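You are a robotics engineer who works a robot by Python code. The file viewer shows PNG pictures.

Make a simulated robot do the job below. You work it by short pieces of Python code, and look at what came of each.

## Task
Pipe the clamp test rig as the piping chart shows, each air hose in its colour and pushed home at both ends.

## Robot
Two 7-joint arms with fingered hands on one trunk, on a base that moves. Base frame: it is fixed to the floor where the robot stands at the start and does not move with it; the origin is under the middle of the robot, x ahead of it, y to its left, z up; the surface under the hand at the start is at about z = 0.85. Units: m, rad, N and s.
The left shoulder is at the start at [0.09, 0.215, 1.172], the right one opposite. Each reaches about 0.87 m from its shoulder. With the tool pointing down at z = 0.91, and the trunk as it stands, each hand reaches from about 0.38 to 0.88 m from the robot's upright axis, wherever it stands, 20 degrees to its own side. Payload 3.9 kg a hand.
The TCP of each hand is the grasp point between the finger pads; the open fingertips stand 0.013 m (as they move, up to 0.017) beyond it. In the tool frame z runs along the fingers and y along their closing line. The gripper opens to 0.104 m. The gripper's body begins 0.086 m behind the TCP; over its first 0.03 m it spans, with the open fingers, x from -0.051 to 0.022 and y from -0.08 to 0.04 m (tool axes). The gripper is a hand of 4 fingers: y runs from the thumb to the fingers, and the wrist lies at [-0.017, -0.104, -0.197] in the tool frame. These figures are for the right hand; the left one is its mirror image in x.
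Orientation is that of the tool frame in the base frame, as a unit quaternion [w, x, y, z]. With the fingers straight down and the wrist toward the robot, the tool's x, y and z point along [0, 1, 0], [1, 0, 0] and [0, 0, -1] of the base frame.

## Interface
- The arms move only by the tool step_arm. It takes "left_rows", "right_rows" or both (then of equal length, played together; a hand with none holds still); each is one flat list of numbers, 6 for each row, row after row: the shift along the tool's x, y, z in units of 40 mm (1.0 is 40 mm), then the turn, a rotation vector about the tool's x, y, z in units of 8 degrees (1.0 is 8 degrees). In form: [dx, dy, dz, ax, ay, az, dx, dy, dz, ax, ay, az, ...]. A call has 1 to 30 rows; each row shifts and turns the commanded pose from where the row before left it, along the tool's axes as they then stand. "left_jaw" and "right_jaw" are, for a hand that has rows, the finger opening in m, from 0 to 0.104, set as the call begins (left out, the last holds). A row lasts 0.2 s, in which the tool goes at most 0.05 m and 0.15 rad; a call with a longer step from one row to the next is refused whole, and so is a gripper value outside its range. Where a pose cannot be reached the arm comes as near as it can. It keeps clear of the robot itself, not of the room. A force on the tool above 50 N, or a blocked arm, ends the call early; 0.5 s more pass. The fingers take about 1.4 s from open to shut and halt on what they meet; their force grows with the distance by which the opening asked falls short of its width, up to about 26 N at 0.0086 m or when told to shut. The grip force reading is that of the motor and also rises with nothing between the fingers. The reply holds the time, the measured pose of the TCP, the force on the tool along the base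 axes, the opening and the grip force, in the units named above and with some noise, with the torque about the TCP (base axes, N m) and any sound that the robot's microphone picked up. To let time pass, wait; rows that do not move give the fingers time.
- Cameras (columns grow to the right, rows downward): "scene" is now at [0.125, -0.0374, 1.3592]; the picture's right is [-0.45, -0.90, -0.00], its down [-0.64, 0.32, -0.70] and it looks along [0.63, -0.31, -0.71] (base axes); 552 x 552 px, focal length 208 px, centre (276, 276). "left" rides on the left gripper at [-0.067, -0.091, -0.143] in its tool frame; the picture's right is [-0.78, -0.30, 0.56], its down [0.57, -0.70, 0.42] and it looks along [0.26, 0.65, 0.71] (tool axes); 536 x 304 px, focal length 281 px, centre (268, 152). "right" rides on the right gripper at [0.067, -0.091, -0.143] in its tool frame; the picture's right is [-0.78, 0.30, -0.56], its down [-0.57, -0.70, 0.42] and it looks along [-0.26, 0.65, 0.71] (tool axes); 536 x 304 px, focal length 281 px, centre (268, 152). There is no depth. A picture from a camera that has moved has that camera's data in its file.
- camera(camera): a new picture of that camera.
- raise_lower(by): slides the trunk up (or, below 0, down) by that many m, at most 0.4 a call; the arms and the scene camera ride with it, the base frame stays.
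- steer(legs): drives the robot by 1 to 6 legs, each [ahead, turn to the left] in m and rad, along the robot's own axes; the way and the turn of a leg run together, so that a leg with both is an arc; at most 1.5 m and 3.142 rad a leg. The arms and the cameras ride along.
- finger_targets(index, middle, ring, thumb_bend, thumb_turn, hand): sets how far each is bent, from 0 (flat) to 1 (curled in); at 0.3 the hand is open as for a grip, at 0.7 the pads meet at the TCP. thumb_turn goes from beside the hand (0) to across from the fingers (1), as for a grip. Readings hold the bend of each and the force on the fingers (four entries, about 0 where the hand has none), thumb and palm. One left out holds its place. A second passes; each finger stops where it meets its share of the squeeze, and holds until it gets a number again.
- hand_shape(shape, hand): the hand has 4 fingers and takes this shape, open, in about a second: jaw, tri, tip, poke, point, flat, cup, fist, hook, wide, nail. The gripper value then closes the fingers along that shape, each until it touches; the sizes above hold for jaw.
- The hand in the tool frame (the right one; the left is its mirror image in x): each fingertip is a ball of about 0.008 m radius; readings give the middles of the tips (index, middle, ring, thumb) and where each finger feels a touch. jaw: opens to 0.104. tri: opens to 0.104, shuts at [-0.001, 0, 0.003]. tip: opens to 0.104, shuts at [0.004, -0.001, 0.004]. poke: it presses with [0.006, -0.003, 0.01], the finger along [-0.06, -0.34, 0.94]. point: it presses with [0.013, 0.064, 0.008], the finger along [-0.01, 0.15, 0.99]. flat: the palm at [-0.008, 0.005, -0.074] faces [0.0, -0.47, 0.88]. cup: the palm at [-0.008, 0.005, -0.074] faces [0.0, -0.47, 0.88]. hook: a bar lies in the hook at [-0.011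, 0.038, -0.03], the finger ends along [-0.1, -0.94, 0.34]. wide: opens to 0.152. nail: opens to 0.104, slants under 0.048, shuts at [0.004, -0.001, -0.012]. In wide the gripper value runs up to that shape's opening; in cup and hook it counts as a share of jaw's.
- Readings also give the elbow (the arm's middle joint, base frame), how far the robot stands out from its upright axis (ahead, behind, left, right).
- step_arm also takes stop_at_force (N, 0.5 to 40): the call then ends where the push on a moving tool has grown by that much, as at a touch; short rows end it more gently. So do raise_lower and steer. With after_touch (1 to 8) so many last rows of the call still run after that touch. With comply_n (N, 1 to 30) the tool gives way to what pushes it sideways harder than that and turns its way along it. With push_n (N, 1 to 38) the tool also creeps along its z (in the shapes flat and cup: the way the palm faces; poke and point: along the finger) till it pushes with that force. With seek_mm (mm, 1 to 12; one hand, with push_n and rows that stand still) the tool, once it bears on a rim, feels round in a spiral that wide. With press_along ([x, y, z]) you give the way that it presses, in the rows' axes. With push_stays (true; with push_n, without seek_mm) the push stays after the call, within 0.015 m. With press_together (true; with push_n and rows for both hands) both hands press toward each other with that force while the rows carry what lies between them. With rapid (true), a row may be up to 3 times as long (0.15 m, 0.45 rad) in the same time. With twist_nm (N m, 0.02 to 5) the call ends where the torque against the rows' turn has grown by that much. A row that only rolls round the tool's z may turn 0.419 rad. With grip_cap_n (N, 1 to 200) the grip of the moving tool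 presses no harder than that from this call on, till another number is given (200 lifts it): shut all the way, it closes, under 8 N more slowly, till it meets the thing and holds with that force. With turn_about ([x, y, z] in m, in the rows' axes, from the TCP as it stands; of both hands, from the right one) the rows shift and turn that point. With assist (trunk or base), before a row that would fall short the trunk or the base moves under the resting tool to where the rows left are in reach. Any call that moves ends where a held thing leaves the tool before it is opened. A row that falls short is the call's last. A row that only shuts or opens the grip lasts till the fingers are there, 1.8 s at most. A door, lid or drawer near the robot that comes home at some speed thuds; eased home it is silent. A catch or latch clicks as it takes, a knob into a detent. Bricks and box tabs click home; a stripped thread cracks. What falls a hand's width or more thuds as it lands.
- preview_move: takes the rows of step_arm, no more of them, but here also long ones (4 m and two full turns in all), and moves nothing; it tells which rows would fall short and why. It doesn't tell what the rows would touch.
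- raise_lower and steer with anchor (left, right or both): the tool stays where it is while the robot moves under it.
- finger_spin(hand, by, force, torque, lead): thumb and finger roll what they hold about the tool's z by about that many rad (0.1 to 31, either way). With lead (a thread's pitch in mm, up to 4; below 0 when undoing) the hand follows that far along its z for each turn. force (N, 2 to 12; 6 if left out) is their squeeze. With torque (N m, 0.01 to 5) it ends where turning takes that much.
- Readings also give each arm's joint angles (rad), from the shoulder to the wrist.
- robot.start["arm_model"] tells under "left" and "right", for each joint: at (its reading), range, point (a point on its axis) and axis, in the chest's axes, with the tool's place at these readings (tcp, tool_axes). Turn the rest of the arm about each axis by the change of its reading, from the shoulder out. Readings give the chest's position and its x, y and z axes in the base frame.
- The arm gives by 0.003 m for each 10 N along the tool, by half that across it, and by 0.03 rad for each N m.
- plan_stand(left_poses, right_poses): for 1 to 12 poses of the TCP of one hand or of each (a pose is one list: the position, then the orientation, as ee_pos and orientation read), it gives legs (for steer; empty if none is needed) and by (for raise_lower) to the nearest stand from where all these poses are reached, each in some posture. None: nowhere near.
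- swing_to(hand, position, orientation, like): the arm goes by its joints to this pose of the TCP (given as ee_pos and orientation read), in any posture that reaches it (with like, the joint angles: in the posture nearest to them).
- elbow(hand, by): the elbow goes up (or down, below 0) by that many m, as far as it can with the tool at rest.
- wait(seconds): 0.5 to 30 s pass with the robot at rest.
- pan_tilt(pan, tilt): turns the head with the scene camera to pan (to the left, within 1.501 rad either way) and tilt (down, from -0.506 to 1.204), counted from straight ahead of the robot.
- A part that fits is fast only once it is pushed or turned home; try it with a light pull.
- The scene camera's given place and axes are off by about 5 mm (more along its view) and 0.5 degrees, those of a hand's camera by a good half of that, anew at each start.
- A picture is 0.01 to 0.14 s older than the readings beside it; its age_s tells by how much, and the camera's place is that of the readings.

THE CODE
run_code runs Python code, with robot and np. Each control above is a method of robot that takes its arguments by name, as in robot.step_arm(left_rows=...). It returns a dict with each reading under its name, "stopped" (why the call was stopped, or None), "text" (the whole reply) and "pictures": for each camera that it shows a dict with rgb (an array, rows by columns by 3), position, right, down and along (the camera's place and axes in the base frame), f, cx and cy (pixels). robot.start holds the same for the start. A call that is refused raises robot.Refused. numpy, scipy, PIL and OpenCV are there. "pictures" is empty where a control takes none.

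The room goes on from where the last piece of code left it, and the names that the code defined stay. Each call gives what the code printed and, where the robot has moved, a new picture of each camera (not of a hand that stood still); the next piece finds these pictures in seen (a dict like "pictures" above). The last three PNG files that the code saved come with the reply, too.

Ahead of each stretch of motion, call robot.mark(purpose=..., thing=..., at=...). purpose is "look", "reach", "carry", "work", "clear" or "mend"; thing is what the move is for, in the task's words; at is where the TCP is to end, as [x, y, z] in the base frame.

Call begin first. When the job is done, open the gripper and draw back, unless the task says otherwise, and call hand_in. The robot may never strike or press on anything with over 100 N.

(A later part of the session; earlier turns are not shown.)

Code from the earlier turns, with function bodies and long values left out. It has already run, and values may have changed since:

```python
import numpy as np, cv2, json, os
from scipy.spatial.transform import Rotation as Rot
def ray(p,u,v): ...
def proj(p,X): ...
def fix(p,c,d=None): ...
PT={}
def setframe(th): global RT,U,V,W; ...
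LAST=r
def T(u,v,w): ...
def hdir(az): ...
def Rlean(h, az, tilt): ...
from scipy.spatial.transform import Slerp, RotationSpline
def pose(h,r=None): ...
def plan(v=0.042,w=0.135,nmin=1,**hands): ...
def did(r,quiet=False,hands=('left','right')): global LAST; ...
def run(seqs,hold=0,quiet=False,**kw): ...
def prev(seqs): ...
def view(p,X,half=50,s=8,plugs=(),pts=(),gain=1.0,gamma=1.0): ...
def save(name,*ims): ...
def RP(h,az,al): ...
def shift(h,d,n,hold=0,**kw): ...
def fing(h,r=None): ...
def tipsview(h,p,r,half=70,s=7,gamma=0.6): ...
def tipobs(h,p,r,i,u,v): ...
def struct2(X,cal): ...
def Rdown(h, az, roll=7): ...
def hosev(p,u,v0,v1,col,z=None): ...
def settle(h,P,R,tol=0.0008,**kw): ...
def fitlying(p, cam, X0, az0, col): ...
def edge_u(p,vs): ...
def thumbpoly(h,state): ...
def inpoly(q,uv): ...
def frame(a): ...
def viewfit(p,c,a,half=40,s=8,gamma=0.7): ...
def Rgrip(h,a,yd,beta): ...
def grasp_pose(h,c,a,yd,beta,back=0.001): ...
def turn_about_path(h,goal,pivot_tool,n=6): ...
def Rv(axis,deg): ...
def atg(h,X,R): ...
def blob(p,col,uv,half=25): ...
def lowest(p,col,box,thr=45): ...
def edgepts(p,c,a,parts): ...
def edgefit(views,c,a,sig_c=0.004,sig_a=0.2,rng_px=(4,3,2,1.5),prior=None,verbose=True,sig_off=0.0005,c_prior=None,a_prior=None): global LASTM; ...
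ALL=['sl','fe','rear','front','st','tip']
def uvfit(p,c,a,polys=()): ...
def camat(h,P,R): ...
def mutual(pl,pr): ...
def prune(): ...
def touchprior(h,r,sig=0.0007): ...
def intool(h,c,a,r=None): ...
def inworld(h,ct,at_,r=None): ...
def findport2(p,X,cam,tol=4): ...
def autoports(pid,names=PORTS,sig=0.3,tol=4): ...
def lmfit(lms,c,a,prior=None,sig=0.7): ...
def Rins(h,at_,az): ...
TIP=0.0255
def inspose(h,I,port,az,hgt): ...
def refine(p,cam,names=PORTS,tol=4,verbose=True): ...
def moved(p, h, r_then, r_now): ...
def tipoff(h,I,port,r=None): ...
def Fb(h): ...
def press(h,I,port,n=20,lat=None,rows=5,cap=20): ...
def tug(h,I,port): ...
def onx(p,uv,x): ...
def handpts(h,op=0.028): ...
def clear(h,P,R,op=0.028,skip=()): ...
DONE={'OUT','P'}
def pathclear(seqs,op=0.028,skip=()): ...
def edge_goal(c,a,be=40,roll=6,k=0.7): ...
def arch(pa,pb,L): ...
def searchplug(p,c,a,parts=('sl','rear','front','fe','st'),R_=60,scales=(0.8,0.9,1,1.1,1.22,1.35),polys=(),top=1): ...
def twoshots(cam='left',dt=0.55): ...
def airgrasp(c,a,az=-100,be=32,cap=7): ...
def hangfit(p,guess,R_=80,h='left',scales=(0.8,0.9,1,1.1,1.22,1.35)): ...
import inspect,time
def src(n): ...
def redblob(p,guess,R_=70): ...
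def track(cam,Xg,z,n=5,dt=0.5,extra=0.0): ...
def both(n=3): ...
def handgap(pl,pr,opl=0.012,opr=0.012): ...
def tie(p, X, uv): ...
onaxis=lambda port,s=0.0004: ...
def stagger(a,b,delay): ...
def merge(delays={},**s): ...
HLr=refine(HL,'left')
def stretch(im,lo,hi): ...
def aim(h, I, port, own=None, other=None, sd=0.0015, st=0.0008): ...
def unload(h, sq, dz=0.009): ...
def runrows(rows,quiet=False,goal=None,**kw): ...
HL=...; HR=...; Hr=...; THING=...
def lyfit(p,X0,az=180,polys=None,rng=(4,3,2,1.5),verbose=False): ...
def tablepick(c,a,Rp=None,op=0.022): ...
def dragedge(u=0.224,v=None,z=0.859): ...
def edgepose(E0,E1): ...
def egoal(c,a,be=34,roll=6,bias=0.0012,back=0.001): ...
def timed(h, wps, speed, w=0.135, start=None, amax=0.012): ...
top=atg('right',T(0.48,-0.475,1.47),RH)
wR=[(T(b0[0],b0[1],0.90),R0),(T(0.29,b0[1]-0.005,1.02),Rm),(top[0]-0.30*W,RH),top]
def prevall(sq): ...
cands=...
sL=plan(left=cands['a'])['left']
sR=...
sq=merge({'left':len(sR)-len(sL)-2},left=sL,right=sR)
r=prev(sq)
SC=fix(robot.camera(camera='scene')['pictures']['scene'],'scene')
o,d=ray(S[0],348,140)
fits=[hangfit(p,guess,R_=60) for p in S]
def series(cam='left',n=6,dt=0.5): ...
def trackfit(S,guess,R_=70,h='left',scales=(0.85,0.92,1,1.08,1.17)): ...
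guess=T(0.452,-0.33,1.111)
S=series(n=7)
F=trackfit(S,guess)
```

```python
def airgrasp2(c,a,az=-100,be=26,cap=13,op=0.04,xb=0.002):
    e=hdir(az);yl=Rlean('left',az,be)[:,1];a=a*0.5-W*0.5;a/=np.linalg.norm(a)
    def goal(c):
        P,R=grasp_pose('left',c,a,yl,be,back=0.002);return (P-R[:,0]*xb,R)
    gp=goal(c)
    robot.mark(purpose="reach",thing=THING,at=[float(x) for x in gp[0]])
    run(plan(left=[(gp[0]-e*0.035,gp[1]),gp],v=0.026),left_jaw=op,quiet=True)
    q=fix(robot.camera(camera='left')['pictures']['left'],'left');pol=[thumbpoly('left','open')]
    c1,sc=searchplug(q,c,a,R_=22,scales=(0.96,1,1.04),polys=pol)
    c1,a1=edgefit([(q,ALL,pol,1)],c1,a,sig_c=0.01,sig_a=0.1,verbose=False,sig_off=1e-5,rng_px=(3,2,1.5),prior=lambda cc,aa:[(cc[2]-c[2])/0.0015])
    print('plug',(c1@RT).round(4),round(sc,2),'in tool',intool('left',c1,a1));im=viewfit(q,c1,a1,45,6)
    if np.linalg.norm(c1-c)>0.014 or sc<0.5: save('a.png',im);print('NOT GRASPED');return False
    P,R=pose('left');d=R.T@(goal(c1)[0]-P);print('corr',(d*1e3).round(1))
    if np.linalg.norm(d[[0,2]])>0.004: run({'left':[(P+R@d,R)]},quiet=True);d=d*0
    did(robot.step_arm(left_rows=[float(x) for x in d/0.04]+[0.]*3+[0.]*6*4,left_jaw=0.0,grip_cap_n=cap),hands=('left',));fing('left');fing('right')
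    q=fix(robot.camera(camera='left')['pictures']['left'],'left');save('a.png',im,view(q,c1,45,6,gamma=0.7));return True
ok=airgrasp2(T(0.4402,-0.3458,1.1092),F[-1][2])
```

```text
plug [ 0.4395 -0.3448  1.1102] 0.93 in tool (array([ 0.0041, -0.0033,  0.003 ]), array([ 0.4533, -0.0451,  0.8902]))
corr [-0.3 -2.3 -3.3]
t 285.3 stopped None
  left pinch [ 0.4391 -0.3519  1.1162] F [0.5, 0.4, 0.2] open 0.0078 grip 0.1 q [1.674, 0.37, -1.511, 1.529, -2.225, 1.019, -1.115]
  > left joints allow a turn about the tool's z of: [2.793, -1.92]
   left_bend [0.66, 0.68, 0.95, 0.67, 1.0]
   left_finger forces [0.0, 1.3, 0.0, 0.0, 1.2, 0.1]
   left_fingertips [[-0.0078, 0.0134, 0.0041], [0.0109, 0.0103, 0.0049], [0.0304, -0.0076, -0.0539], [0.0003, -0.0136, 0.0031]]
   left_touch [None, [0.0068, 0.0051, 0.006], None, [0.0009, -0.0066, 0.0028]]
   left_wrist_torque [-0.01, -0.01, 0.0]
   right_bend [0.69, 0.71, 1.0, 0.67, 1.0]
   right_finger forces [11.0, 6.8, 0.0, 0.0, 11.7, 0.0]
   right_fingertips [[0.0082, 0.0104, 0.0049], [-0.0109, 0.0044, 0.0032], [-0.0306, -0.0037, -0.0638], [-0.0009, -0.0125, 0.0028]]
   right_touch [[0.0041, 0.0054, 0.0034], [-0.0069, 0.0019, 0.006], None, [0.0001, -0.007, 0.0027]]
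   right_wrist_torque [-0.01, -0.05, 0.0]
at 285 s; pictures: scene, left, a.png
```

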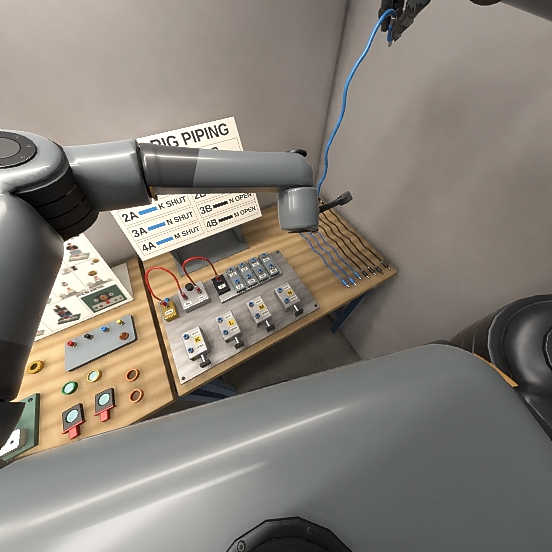

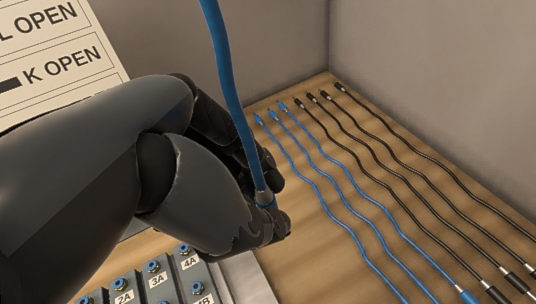

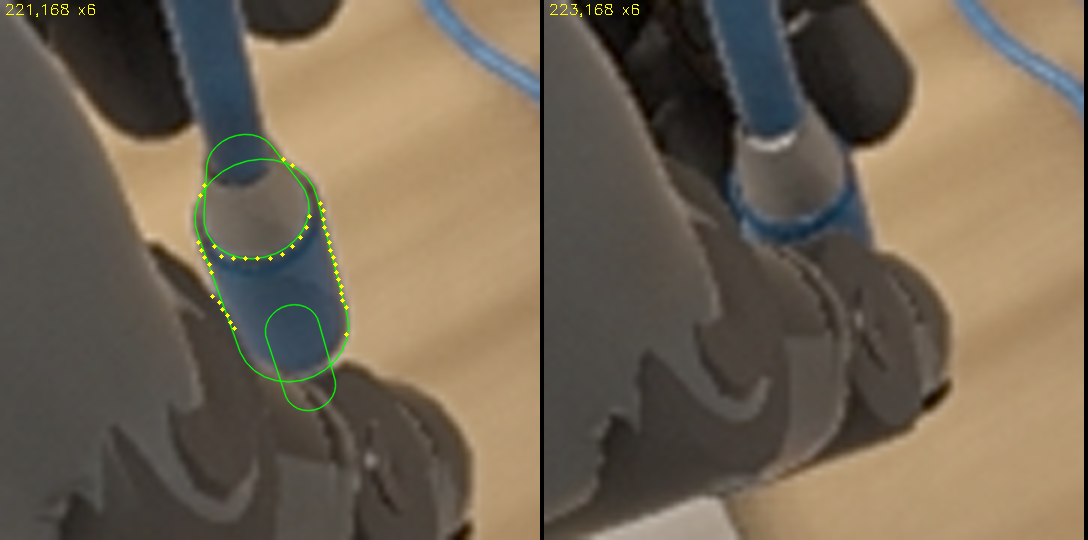

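```python
def tomutual(XL,XR,azl=-110,azr=112,tl=28,tr=25,go=True,zmid=None):
    pl=atg('left',XL,Rlean('left',azl,tl));pr=atg('right',XR,Rlean('right',azr,tr))
    p0,R0=pose('right');l0,RL0=pose('left')
    Rm=Slerp([0,1],Rot.from_matrix([R0,pr[1]]))(0.6).as_matrix()
    mid=p0*0.45+pr[0]*0.55-0.035*V
    sq=plan(left=[pl],right=[(mid,Rm),pr],v=0.042)
    sq['left']=[pose('left')]*2+plan(left=[pl],nmin=len(sq['right'])-2)['left']
    pathclear(sq,0.012);print('gap',min(handgap(a,b) for a,b in zip(sq['left'],sq['right'])),'max span',max(np.linalg.norm(a[0]-b[0]) for a,b in zip(sq['left'],sq['right'])).round(3));mutual(pl,pr)
    r=prev(sq)
    if go and 'every row' in r['text']:
        robot.mark(purpose="carry",thing=THING,at=[float(x) for x in pl[0]])
        run(sq);fing('left');fing('right');return True
if tomutual(T(0.44,-0.075,1.03),T(0.46,-0.195,1.035)):
    ML,MR,Mr=both()
    pl,pr=pose('left'),pose('right')
    save('a.png',view(ML,pr[0]-0.005*W,45,7,gamma=0.6),view(MR,pl[0]-0.005*W,45,7,gamma=0.6))
    save('b.png',view(ML,pl[0],45,7,gamma=0.6),view(MR,pr[0],45,7,gamma=0.6))
```

```text
clearance left [((42, 'OUT-P', 'palm'), 14), ((44, 'OUT-P', 'palm'), 13), ((50, 'OUT-P', 'palm'), 12)]
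 clearance right [((115, '3B', 'middle'), 14), ((126, '3B', 'middle'), 13), ((148, '4B', 'middle'), 12)]
gap (79, 'index', 'index') max span 0.367
left cam sees [367. 122.] dist 0.247 from (tool of other) [ 0.94 -0.13 -0.32]
right cam sees [137. 151.] dist 0.239 from (tool of other) [-0.93 -0.05 -0.37]
cam gap 0.19
15 rows: every row is in reach
left fingertips at the last pose, as now bent (base frame): [[0.453, 0.036, 1.036], [0.455, 0.051, 1.028], [0.444, 0.101, 1.079], [0.432, 0.044, 1.034]]
right fingertips at the last pose, as now bent (base frame): [[0.496, -0.053, 1.04], [0.503, -0.07, 1.033], [0.523, -0.112, 1.086], [0.484, -0.072, 1.038]]
t 291.6 stopped None
  left pinch [ 0.4374 -0.0751  1.0349] F [-0.1, -0.7, 0.0] open 0.0045 grip 9.3 q [1.489, 1.236, -1.796, 2.246, -2.602, 0.616, -1.119]
  right pinch [ 0.4555 -0.1906  1.0402] F [0.9, -0.6, 0.3] open 0.0034 grip 13.9 q [1.119, 1.274, -1.485, 2.138, 1.358, -0.428, 0.611]
  > left joints allow a turn about the tool's z of: [2.793, -6.283]
  > right joints allow a turn about the tool's z of: [3.142, 0.0]
  err left [-2.   4.5  1.6] mm 0.62 deg
  err right [-3.6 -0.2  2.2] mm 0.45 deg
   left_bend [0.7, 0.69, 1.0, 0.68, 1.0]
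   left_finger forces [3.7, 5.5, 0.0, 0.1, 8.5, 0.0]
   left_fingertips [[-0.0071, 0.0083, 0.003], [0.0112, 0.0103, 0.0033], [0.0299, -0.0043, -0.0651], [0.0013, -0.0117, 0.003]]
   left_touch [[-0.0032, 0.0054, 0.0017], [0.0071, 0.0057, 0.0048], None, [0.0018, -0.0053, 0.0033]]
   left_wrist_torque [-0.01, 0.0, 0.0]
   right_bend [0.69, 0.71, 1.0, 0.67, 1.0]
   right_finger forces [12.3, 7.0, 0.0, 0.0, 11.9, 0.0]
   right_fingertips [[0.0082, 0.0104, 0.0049], [-0.0105, 0.0051, 0.0031], [-0.0306, -0.0037, -0.0638], [-0.0001, -0.0109, 0.0019]]
   right_touch [[0.0035, 0.0061, 0.0029], [-0.0057, 0.0032, 0.0043], None, [-0.0015, -0.0049, 0.0028]]
   right_wrist_torque [-0.02, -0.01, 0.01]
at 292 s; pictures: scene, right, left, a.png, b.png
```

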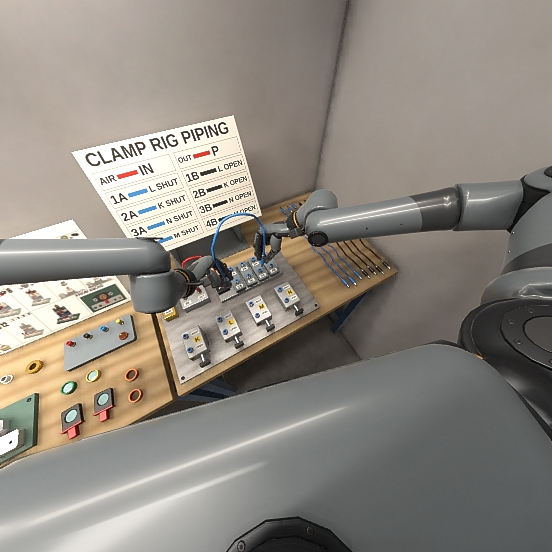

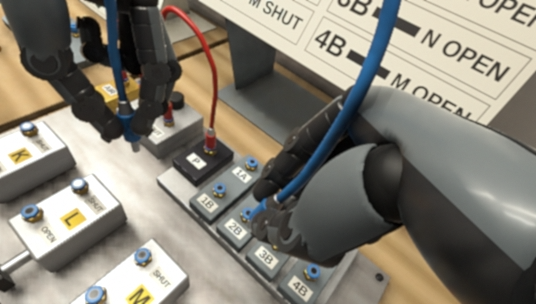

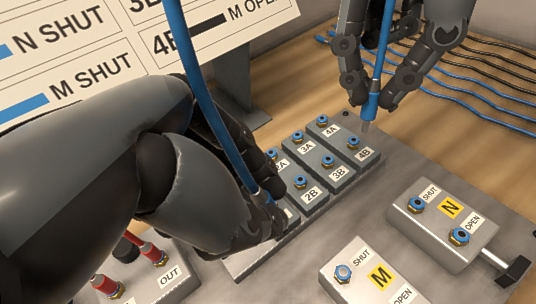

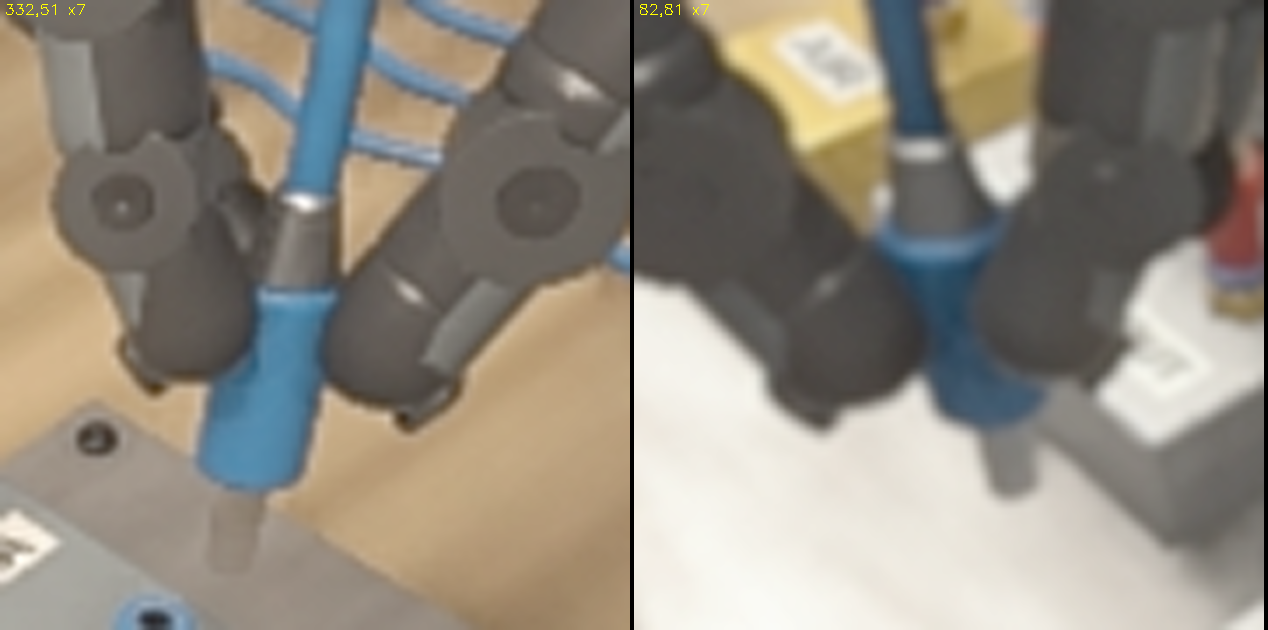

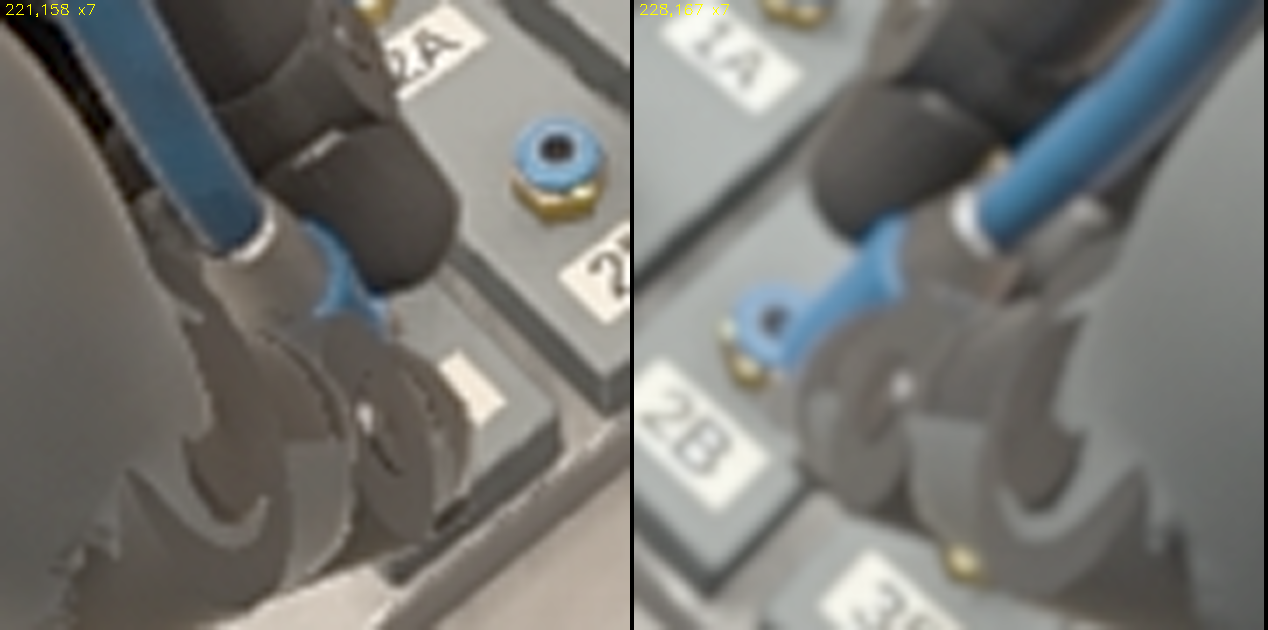

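```python
def tipmasks(p,h,r,which=(0,3),rad=0.0085):
    P,R=pose(h,r);out=[]
    for i in which:
        X=P+R@np.array(r[h+'_fingertips'][i]);uv=proj(p,X);k=rad*p['f']/((X-p['position'])@p['along'])
        t=np.linspace(0,2*np.pi,14)[:-1];out.append(np.c_[uv[0]+k*np.cos(t),uv[1]+k*np.sin(t)])
    return out
def fitheld(h,po,pw,r,c,a,verbose=True):
    c,a=edgefit([(po,['sl','st','fe','front','tip','neck'],tipmasks(po,h,r),1),(pw,['sl','fe','neck','rear'],tipmasks(pw,h,r,(0,),0.008)+[thumbpoly(h,'shut')],1)],c,a,sig_c=0.002,sig_a=0.06,sig_off=0.0004,rng_px=(2,1.5,1.2),prior=touchprior(h,r,0.0012),verbose=verbose)
    return c,a
cR,aR=inworld('right',np.array([0.001,0.001,0.006]),np.array([0,0.1,0.995]))
cR,aR=lmfit([(ML,0.025,(332+232/7,51+558/7)),(ML,-0.0205,(332+308/7,51+195/7)),(MR,-0.0205,(228+366/7,167+222/7))],cR,aR,prior=touchprior('right',LAST,0.0012),sig=0.7);print(intool('right',cR,aR))
cR,aR=fitheld('right',ML,MR,LAST,cR,aR);IR=intool('right',cR,aR);print('right',IR,aR@RT)
iR=[viewfit(ML,cR,aR,40,7),viewfit(MR,cR,aR,40,7)]
cL,aL=inworld('left',np.array([0.002,0.001,0.005]),np.array([0.2,0.1,0.975]))
cL,aL=lmfit([(MR,0.025,(82+378/7,81+482/7)),(MR,-0.0205,(82+284/7,81+140/7)),(ML,-0.0205,(221+235/7,158+228/7))],cL,aL,prior=touchprior('left',LAST,0.0012),sig=0.7);print(intool('left',cL,aL))
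cL,aL=fitheld('left',MR,ML,LAST,cL,aL);IL=intool('left',cL,aL);print('left',IL,aL@RT)
save('a.png',*iR);save('b.png',viewfit(MR,cL,aL,40,7),viewfit(ML,cL,aL,40,7))
```

```text
lm res [ 0.7 -0.4  0.4 -0.1  0.1  0.9  0.3  0.5 -1.1  0.1  0.4 -2.1  0.6  2.3]
(array([0.0001, 0.0031, 0.0104]), array([-0.1553, -0.0401,  0.9871]))
fit n 65 rms 0.53 sd mm [0.4 0.3 0.5] deg [0.4 0.7] off [[-0.6, -0.1, 0.1], [-0.1, 0.2, -0.1]]
right (array([0.0001, 0.0028, 0.0111]), array([-0.1231, -0.0333,  0.9918])) [-0.1472  0.2694 -0.9517]
lm res [ 0.   0.2  0.3 -0.7  0.6  0.4  0.1  0.3  0.2 -0.3  0.1  0.5 -0.1  0.5]
(array([0.0028, 0.0012, 0.0036]), array([ 0.2911, -0.0194,  0.9565]))
fit n 60 rms 0.59 sd mm [0.3 0.3 0.5] deg [0.4 0.3] off [[0.0, 0.1, -0.1], [-0.2, -0.1, 0.0]]
left (array([0.003 , 0.0015, 0.004 ]), array([ 0.3006, -0.016 ,  0.9536])) [-0.0731 -0.1662 -0.9834]
at 292 s; pictures: a.png, b.png
```

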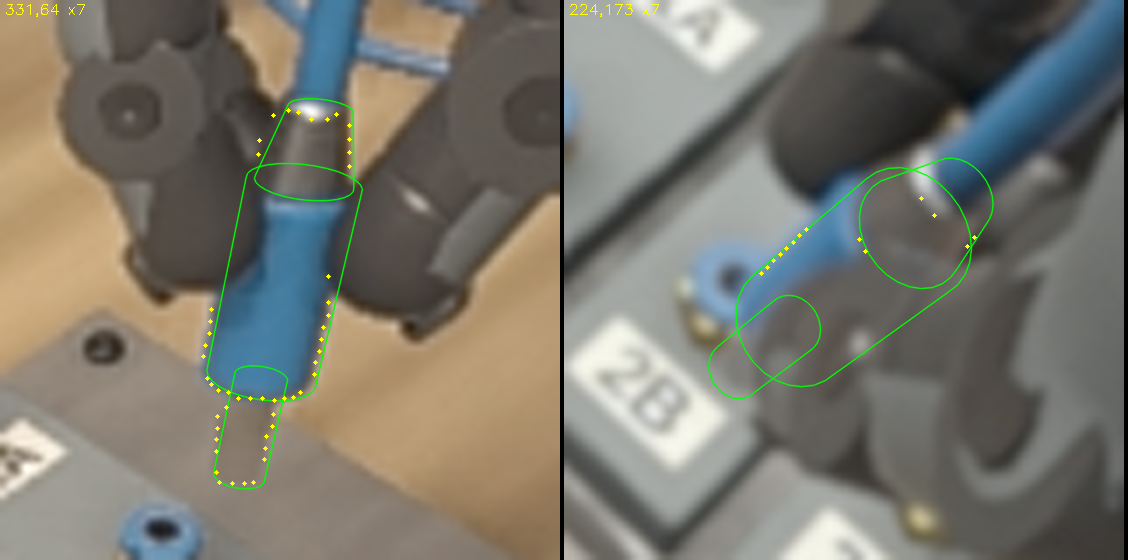

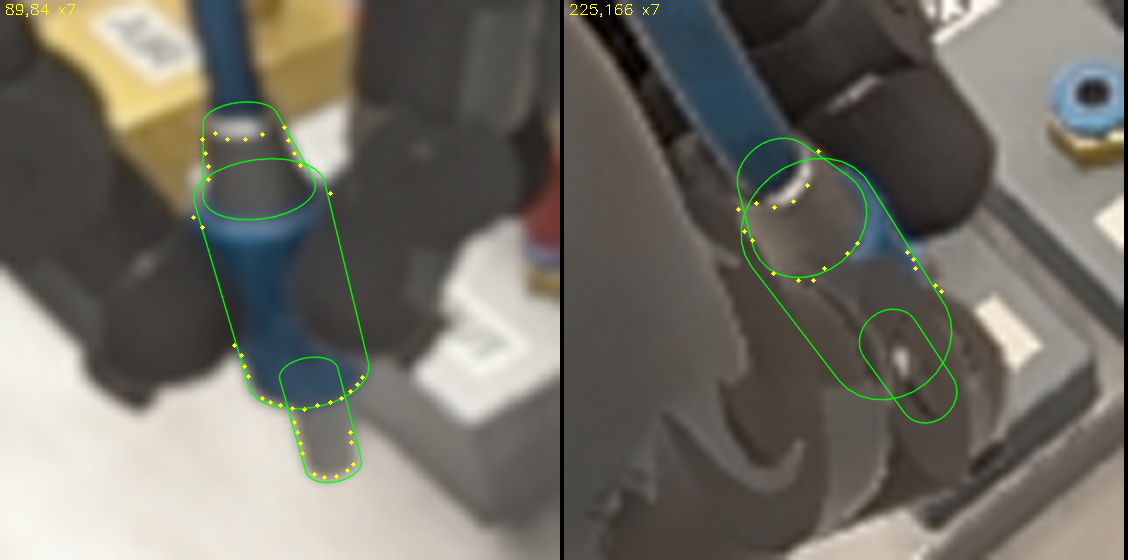

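```python
def tohover(pL,azL,pR,azR,hl=0.013,hr=0.013,go=True,viaL=None,viaR=None):
    pl=inspose('left',IL,pL,azL,hl);pr=inspose('right',IR,pR,azR,hr)
    for h,I,p,az in(('left',IL,pL,azL),('right',IR,pR,azR)): print(h,'home clearance',clear(h,*inspose(h,I,p,az,-0.014),0.024,skip=(p,)))
    sq=plan(left=(viaL or [])+[(pl[0]+0.035*W,pl[1]),pl],right=(viaR or [])+[(pr[0]+0.035*W,pr[1]),pr],v=0.032)
    pathclear(sq,0.012,skip=(pL,pR));print('gap',min(handgap(a,b) for a,b in zip(sq['left'],sq['right'])),'right port in left cam',proj(camat('left',*pl),PT[pR]).round(),'left port in right cam',proj(camat('right',*pr),PT[pL]).round())
    r=prev(sq)
    if go and 'every row' in r['text']:
        robot.mark(purpose="carry",thing=THING,at=[float(x) for x in pr[0]])
        run(sq);fing('left');fing('right');return True
def aimviews(pL,pR):
    global HL,HR,Hr
    HL,HR,Hr=both(3);cL,aL=inworld('left',*IL);cR,aR=inworld('right',*IR)
    print('tipoff L',tipoff('left',IL,pL),'R',tipoff('right',IR,pR))
    save('a.png',view(HR,cR+0.018*aR,35,9,[(cR,aR)],pts=[PT[pR]],gamma=0.6),view(HL,cR+0.018*aR,35,9,[(cR,aR)],pts=[PT[pR]],gamma=0.6))
    save('b.png',view(HL,cL+0.018*aL,35,9,[(cL,aL)],pts=[PT[pL]],gamma=0.6))
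if tohover('LS',-100,'1A',105): aimviews('LS','1A')
```

```text
left home clearance [(12, 'L', 'middle'), (13, 'LO', 'thumb'), (51, 'K', 'ring')]
right home clearance [(19, 'manifold', 'thumb'), (26, '1B', 'thumb'), (33, '2A', 'middle')]
 clearance left [((36, 'LO', 'thumb'), 7), ((42, 'LO', 'thumb'), 6), ((48, 'OUT-P', 'palm'), 0)]
 clearance right [((42, 'P', 'index'), 7), ((45, 'OUT-P', 'index'), 6), ((46, 'OUT-P', 'index'), 5)]
gap (85, 'index', 'index') right port in left cam [292.  69.] left port in right cam [-240.  355.]
8 rows: every row is in reach
left fingertips at the last pose, as now bent (base frame): [[0.398, 0.093, 0.956], [0.399, 0.11, 0.951], [0.381, 0.147, 1.009], [0.378, 0.099, 0.954]]
right fingertips at the last pose, as now bent (base frame): [[0.579, 0.058, 0.955], [0.584, 0.039, 0.953], [0.588, 0.01, 1.017], [0.565, 0.04, 0.955]]
t 294.8 stopped None
  left pinch [ 0.4016 -0.0088  0.9551] F [-0.6, -0.1, -0.4] open 0.0062 grip 9.3 q [0.757, 1.258, -1.333, 2.347, -2.862, 1.0, -1.311]
  right pinch [ 0.5647 -0.1004  0.9548] F [0.8, -0.3, -0.1] open 0.0033 grip 14.1 q [1.025, 0.67, -1.484, 1.672, 0.56, -0.703, 1.143]
  > left joints allow a turn about the tool's z of: [2.793, -6.109]
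  > right joints allow a turn about the tool's z of: [2.269, -0.524]
  err left [ 1.7 -1.2  1.1] mm 0.36 deg
  err right [ 1.3  4.  -0.1] mm 0.3 deg
   left_bend [0.7, 0.7, 1.0, 0.67, 1.0]
   left_finger forces [4.0, 5.1, 0.0, 0.0, 7.6, 0.0]
   left_fingertips [[-0.0071, 0.0083, 0.003], [0.0115, 0.0097, 0.0024], [0.0299, -0.0043, -0.0651], [0.0005, -0.0122, 0.0027]]
   left_touch [[-0.0036, 0.0047, 0.0015], [0.0067, 0.0057, 0.0053], None, [0.0011, -0.0063, 0.0027]]
   left_wrist_torque [0.03, -0.01, 0.02]
   right_bend [0.69, 0.71, 1.0, 0.68, 1.0]
   right_finger forces [12.1, 6.4, 0.0, 0.1, 11.2, 0.0]
   right_fingertips [[0.0082, 0.0104, 0.0049], [-0.0105, 0.0051, 0.0031], [-0.0306, -0.0037, -0.0638], [-0.0001, -0.0109, 0.0019]]
   right_touch [[0.0045, 0.0057, 0.0024], [-0.0054, 0.0025, 0.0034], None, [-0.0016, -0.0049, 0.0033]]
   right_wrist_torque [0.03, -0.02, 0.0]
tipoff L [ 1.6 -1.1 14. ] R [ 1.3  4.2 13. ]
at 295 s; pictures: scene, right, left, a.png, b.png
```

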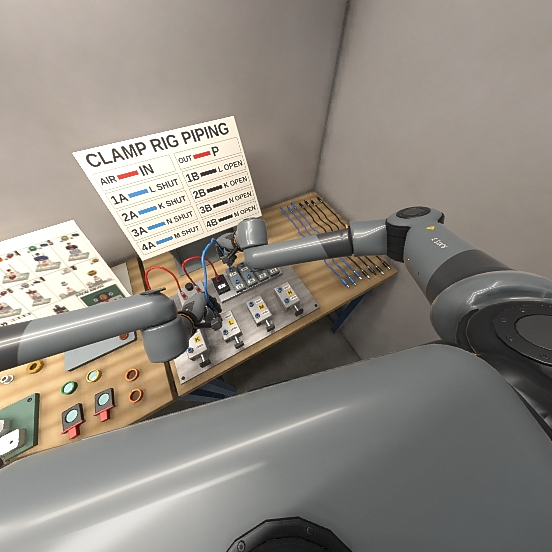

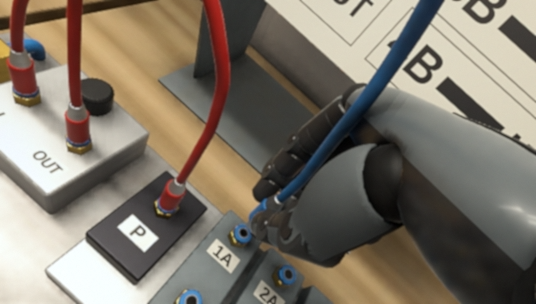

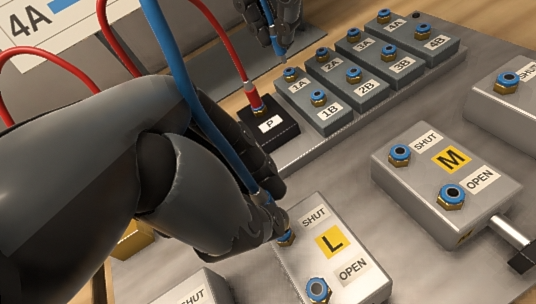

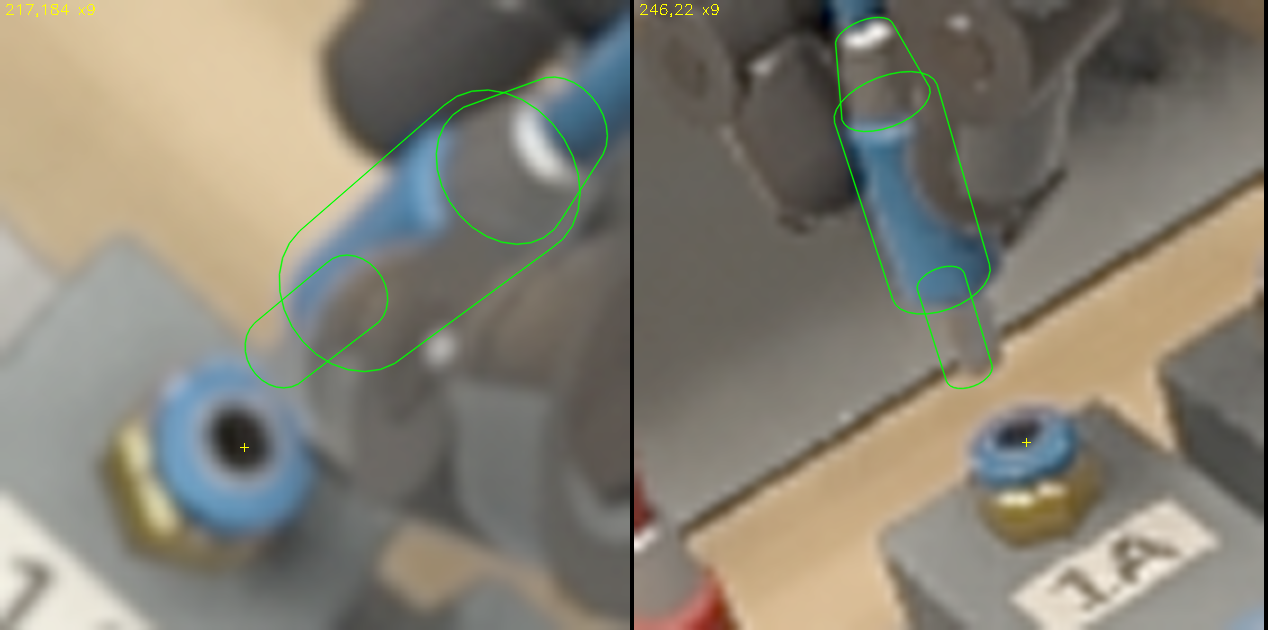

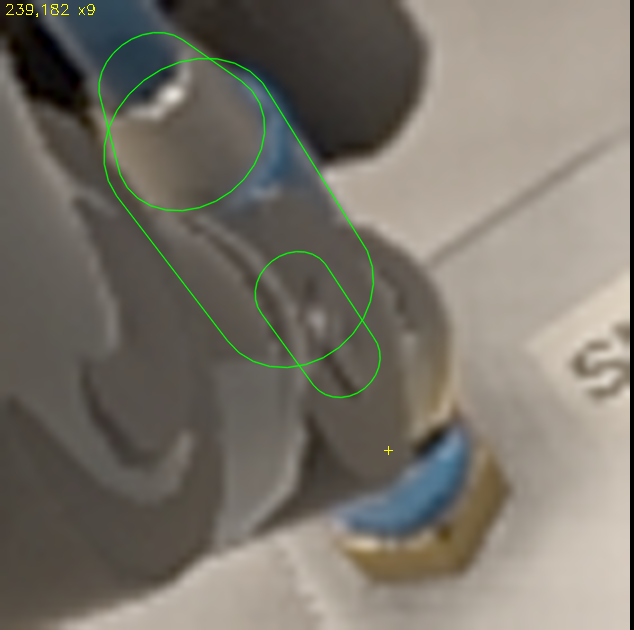

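```python
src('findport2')
def aimfit(h,I,port,pw,po,r,uvw=None,uvo=None,show='a.png'):
    o='left' if h=='right' else 'right';views=[]
    uvw=findport2(pw,PT[port],h,4) if uvw is None else np.array(uvw)
    c,a=inworld(h,*I,r);c0=c.copy()
    if uvw is not None:
        print('own port res',(uvw-proj(pw,PT[port])).round(1));q=tie(pw,PT[port],uvw)
        oo,d=ray(q,*proj(pw,c));c=oo+d*np.linalg.norm(c-oo)
        views.append((q,['sl','fe','neck','rear'],tipmasks(pw,h,r,(0,),0.008)+[thumbpoly(h,'shut')],1))
    if po is not None:
        uvo=findport2(po,PT[port],o,4) if uvo is None else np.array(uvo)
        print('other port res',(uvo-proj(po,PT[port])).round(1));q=tie(po,PT[port],uvo)
        views.append((q,['sl','st','fe','front','tip','neck'],tipmasks(q,h,r,(0,3),0.0095),1))
    c,a=edgefit(views,c,a,sig_c=0.0012,sig_a=0.02,sig_off=0.0003,rng_px=(2.5,1.5,1.2))
    d=(c+a*TIP-PT[port])@RT;print('tip-port',(d*1e3).round(1),'axis',(a@RT).round(3),'vs model',((c-c0)@RT*1e3).round(1))
    if show: save(show,*[viewfit(v[0],c,a,40,7) for v in views])
    return d,intool(h,c,a,r)
dR,IR2=aimfit('right',IR,'1A',HR,HL,Hr)
HLr=refine(HL,'left')
print('LS shift by refine',proj(HLr,PT['LS'])-proj(HL,PT['LS']))
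```

```text
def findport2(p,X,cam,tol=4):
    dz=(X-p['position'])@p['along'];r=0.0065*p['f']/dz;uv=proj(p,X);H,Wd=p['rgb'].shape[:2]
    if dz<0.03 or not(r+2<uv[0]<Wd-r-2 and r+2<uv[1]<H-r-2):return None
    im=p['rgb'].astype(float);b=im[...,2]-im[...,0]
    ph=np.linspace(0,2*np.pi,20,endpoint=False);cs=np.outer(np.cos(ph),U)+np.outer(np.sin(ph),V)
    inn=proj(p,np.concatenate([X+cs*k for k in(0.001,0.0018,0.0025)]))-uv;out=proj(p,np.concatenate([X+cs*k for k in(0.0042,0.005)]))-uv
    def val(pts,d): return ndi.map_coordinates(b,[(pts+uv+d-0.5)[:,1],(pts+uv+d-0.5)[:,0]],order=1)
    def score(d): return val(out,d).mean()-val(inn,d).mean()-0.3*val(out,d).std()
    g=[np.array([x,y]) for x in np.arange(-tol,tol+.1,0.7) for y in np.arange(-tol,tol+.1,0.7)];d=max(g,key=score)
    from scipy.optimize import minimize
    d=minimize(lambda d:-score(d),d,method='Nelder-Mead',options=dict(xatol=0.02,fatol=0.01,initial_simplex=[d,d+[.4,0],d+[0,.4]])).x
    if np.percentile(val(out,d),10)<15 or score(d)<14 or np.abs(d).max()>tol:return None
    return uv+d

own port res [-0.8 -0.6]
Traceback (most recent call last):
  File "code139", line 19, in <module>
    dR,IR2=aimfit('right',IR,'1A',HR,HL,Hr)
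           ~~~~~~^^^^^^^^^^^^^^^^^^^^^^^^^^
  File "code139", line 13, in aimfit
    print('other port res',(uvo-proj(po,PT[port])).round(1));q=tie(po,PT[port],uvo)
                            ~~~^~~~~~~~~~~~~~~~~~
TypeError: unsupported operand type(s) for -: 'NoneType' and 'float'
at 295 s; pictures: none, as the robot has not moved
```

```python
dR,IR2=aimfit('right',IR,'1A',HR,HL,Hr,uvo=(246+384/9,22+436/9))
HLr=refine(HL,'left')
print('LS shift by refine',proj(HLr,PT['LS'])-proj(HL,PT['LS']))
def ringview(p,port,half=22,s=14,d=(0,0)):
    im=view(p,PT[port],half,s,gamma=0.7);uv=proj(p,PT[port]);o=np.array([int(uv[0])-half,int(uv[1])-half]);ph=np.linspace(0,2*np.pi,40)
    for rr,dz in((0.003,0),(0.0062,-0.001)):
        q=(proj(p,PT[port]+dz*W+rr*(np.outer(np.cos(ph),U)+np.outer(np.sin(ph),V)))+d-o)*s;cv2.polylines(im,[q.astype(np.int32)],True,(255,255,0),1,cv2.LINE_AA)
    return im
save('b.png',ringview(HL,'LS'),ringview(HL,'LO'))
```

```text
own port res [-0.8 -0.6]
other port res [-1.  -0.7]
fit n 50 rms 0.59 sd mm [0.6 0.3 0.6] deg [0.5 0.6] off [[-0.1, -0.2, -0.0], [0.3, 0.0, 0.1]]
tip-port [-0.4  2.  12.5] axis [-0.024 -0.027 -0.999] vs model [-1.  -1.4 -0.5]
left pre {'1B': [-0.8, -0.9], '2B': [-0.9, -0.9], '3B': [-0.7, -1.1], '4B': [-0.7, -1.2], 'MS': [-1.0, -1.0], 'NS': [-1.2, -1.2], 'LO': [-0.9, -0.9], 'MO': [-0.9, -1.3]} post max 0.3 e [ 0.5  0.4  0.2 -1.3  1.1  1.3]
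LS shift by refine [-0.8461 -0.892 ]
at 295 s; pictures: a.png, b.png
```

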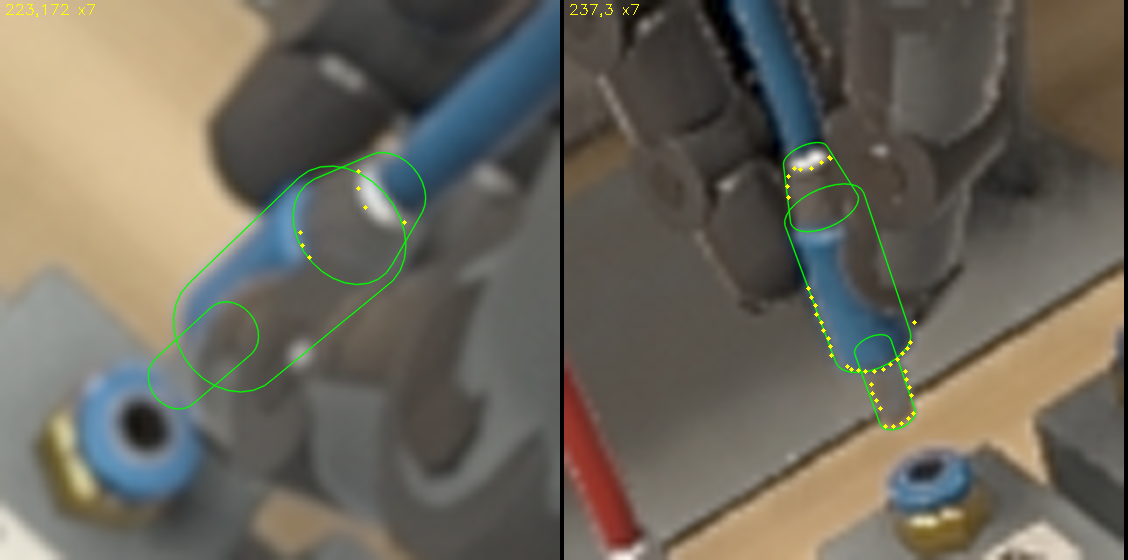

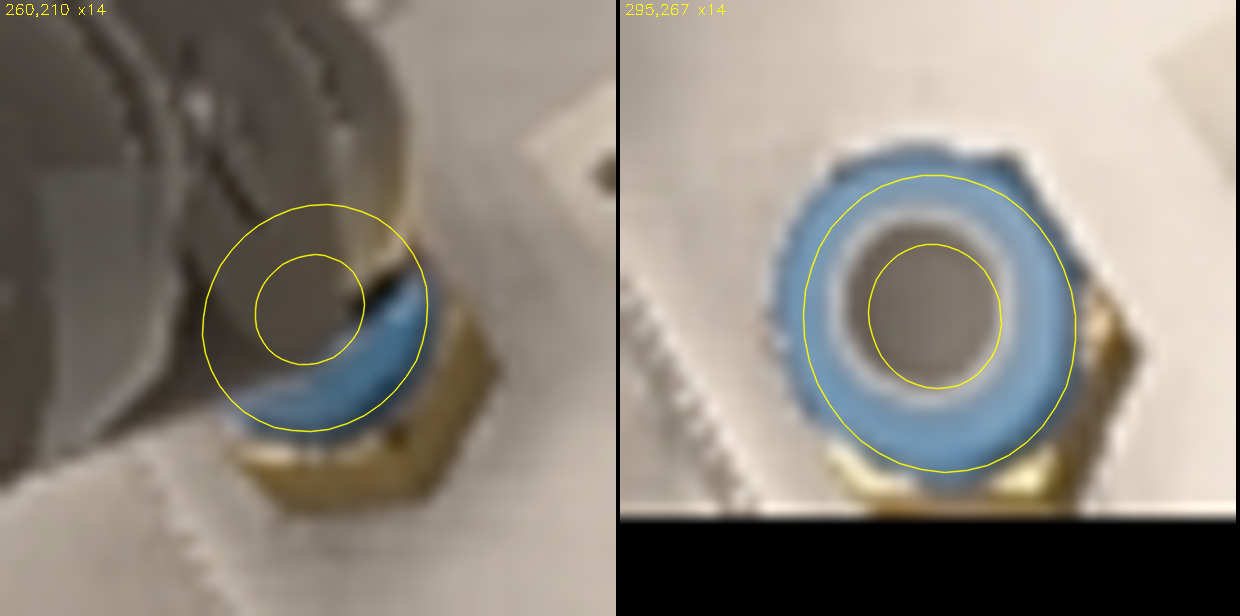

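```python
IR=IR2
def viaRefine(h,I,pw,pr_,r):
    # in-hand pose that accounts for the hand's true place as the refined camera shows it
    c,a=inworld(h,*I,r);A0=np.array([pw['right'],pw['down'],pw['along']]).T;A1=np.array([pr_['right'],pr_['down'],pr_['along']]).T;M=A1@A0.T
    return intool(h,pr_['position']+M@(c-pw['position']),M@a,r)
IL=viaRefine('left',IL,HL,HLr,Hr);print(tipoff('left',IL,'LS'),tipoff('right',IR,'1A'))
def near(targets,hgt=0.003,n=2):
    rows={}
    for h,(I,port) in targets.items():
        d=-tipoff(h,I,port)*1e-3@RT.T+hgt*W;lat=d*[1,1,0];R=pose(h)[1]
        rows[h]=list(R.T@(0.75*lat+d[2]*0.5*W)/0.04)+[0]*3+list(R.T@(0.25*lat+d[2]*0.5*W)/0.04)+[0]*3
    runrows(rows,quiet=True)
    for h,(I,port) in targets.items(): print(h,'near',tipoff(h,I,port),Fb(h))
robot.mark(purpose="work",thing=THING,at=[float(x) for x in inspose('right',IR,'1A',105,-0.0135)[0]])
near({'left':(IL,'LS'),'right':(IR,'1A')})
HL,HR,Hr=both(2);cR,aR=inworld('right',*IR);cL,aL=inworld('left',*IL)
save('a.png',view(HR,PT['1A'],25,10,gamma=0.7),view(HL,PT['1A'],25,10,gamma=0.7),view(HL,PT['LS'],25,10,gamma=0.7))
```

```text
[ 0.9 -1.3 13.4] [-0.4  2.  12.5]
left near [-0.6 -1.2  2.4] [ 0.4 -0.6 -0.8]
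right near [ 0.1 -0.5  3.6] [ 0.6 -0.2 -0.1]
at 296 s; pictures: scene, right, left, a.png
```

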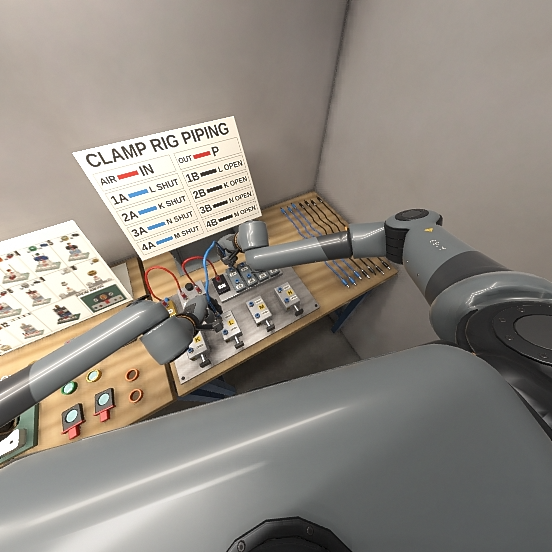

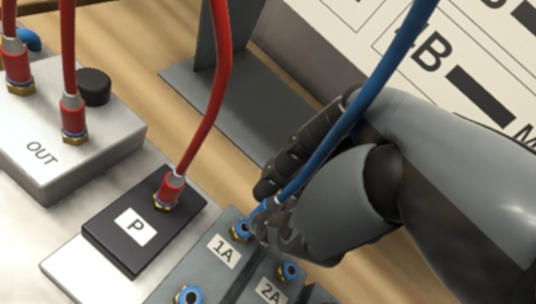

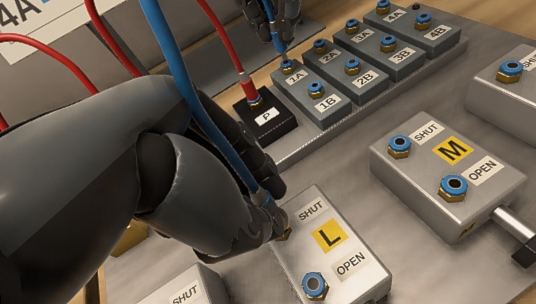

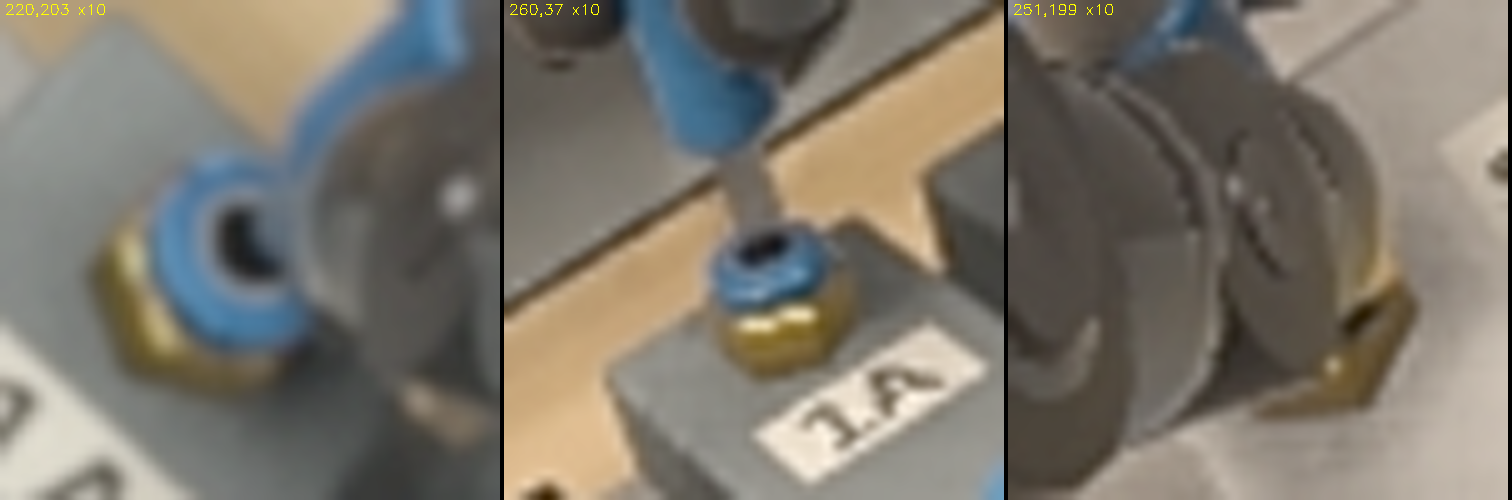

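```python
def feed(h,I,port,to=-0.0055,f=5):
    d=-tipoff(h,I,port)*1e-3@RT.T+to*W;lat=d*[1,1,0];R=pose(h)[1];dz=d[2]
    rows=list(R.T@(lat+dz*0.15*W)/0.04)+[0]*3+(list(R.T@(dz*0.85/3*W)/0.04)+[0]*3)*3
    r=runrows({h:rows},quiet=True,stop_at_force=f);o=tipoff(h,I,port);print(h,'feed',o,Fb(h),r['stopped'])
    return o[2]<-3.0 and abs(Fb(h)[2])<5.5
def home(h,I,port):
    if not feed(h,I,port): print('NOT IN');return False
    F=Fb(h);lat=T(F[0],F[1],0)*0.00012
    ok=press(h,I,port,24,lat=lat,rows=6,cap=20)
    if ok: DONE.add(port)
    return ok
okR=home('right',IR,'1A')
if okR:
    robot.mark(purpose="work",thing=THING,at=[float(x) for x in inspose('left',IL,'LS',-100,-0.0135)[0]])
    okL=home('left',IL,'LS')
HL,HR,Hr=both(2)
save('a.png',view(HR,PT['1A'],25,10,gamma=0.7),view(HL,PT['1A'],25,10,gamma=0.7),view(HL,PT['LS'],25,10,gamma=0.7))
```

```text
right feed [-1.6  0.5 -4. ] [-0.5 -0.8  0.6] stopped in row 4 (right hand): the force on the tool changed by as much as was asked; the commanded pose now lies on the row's line, as far along as the tool got
t 299.8 stopped None
  right pinch [ 0.5646 -0.1027  0.9289] F [-2.9, -4.4, 17.1] open 0.0031 grip 20.0 q [0.974, 0.627, -1.487, 1.588, 0.508, -0.653, 1.138]
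  > right joints allow a turn about the tool's z of: [2.094, -0.524]
  > heard: snap
press [ -0.2  -0.1 -13.4] [-4.  -3.5 17.1]
left feed [0.  0.8 0.8] [-0.2  0.1  3.6] stopped in row 4 (left hand): the force on the tool changed by as much as was asked; the commanded pose now lies on the row's line, as far along as the tool got
NOT IN
at 301 s; pictures: scene, right, left, a.png
```

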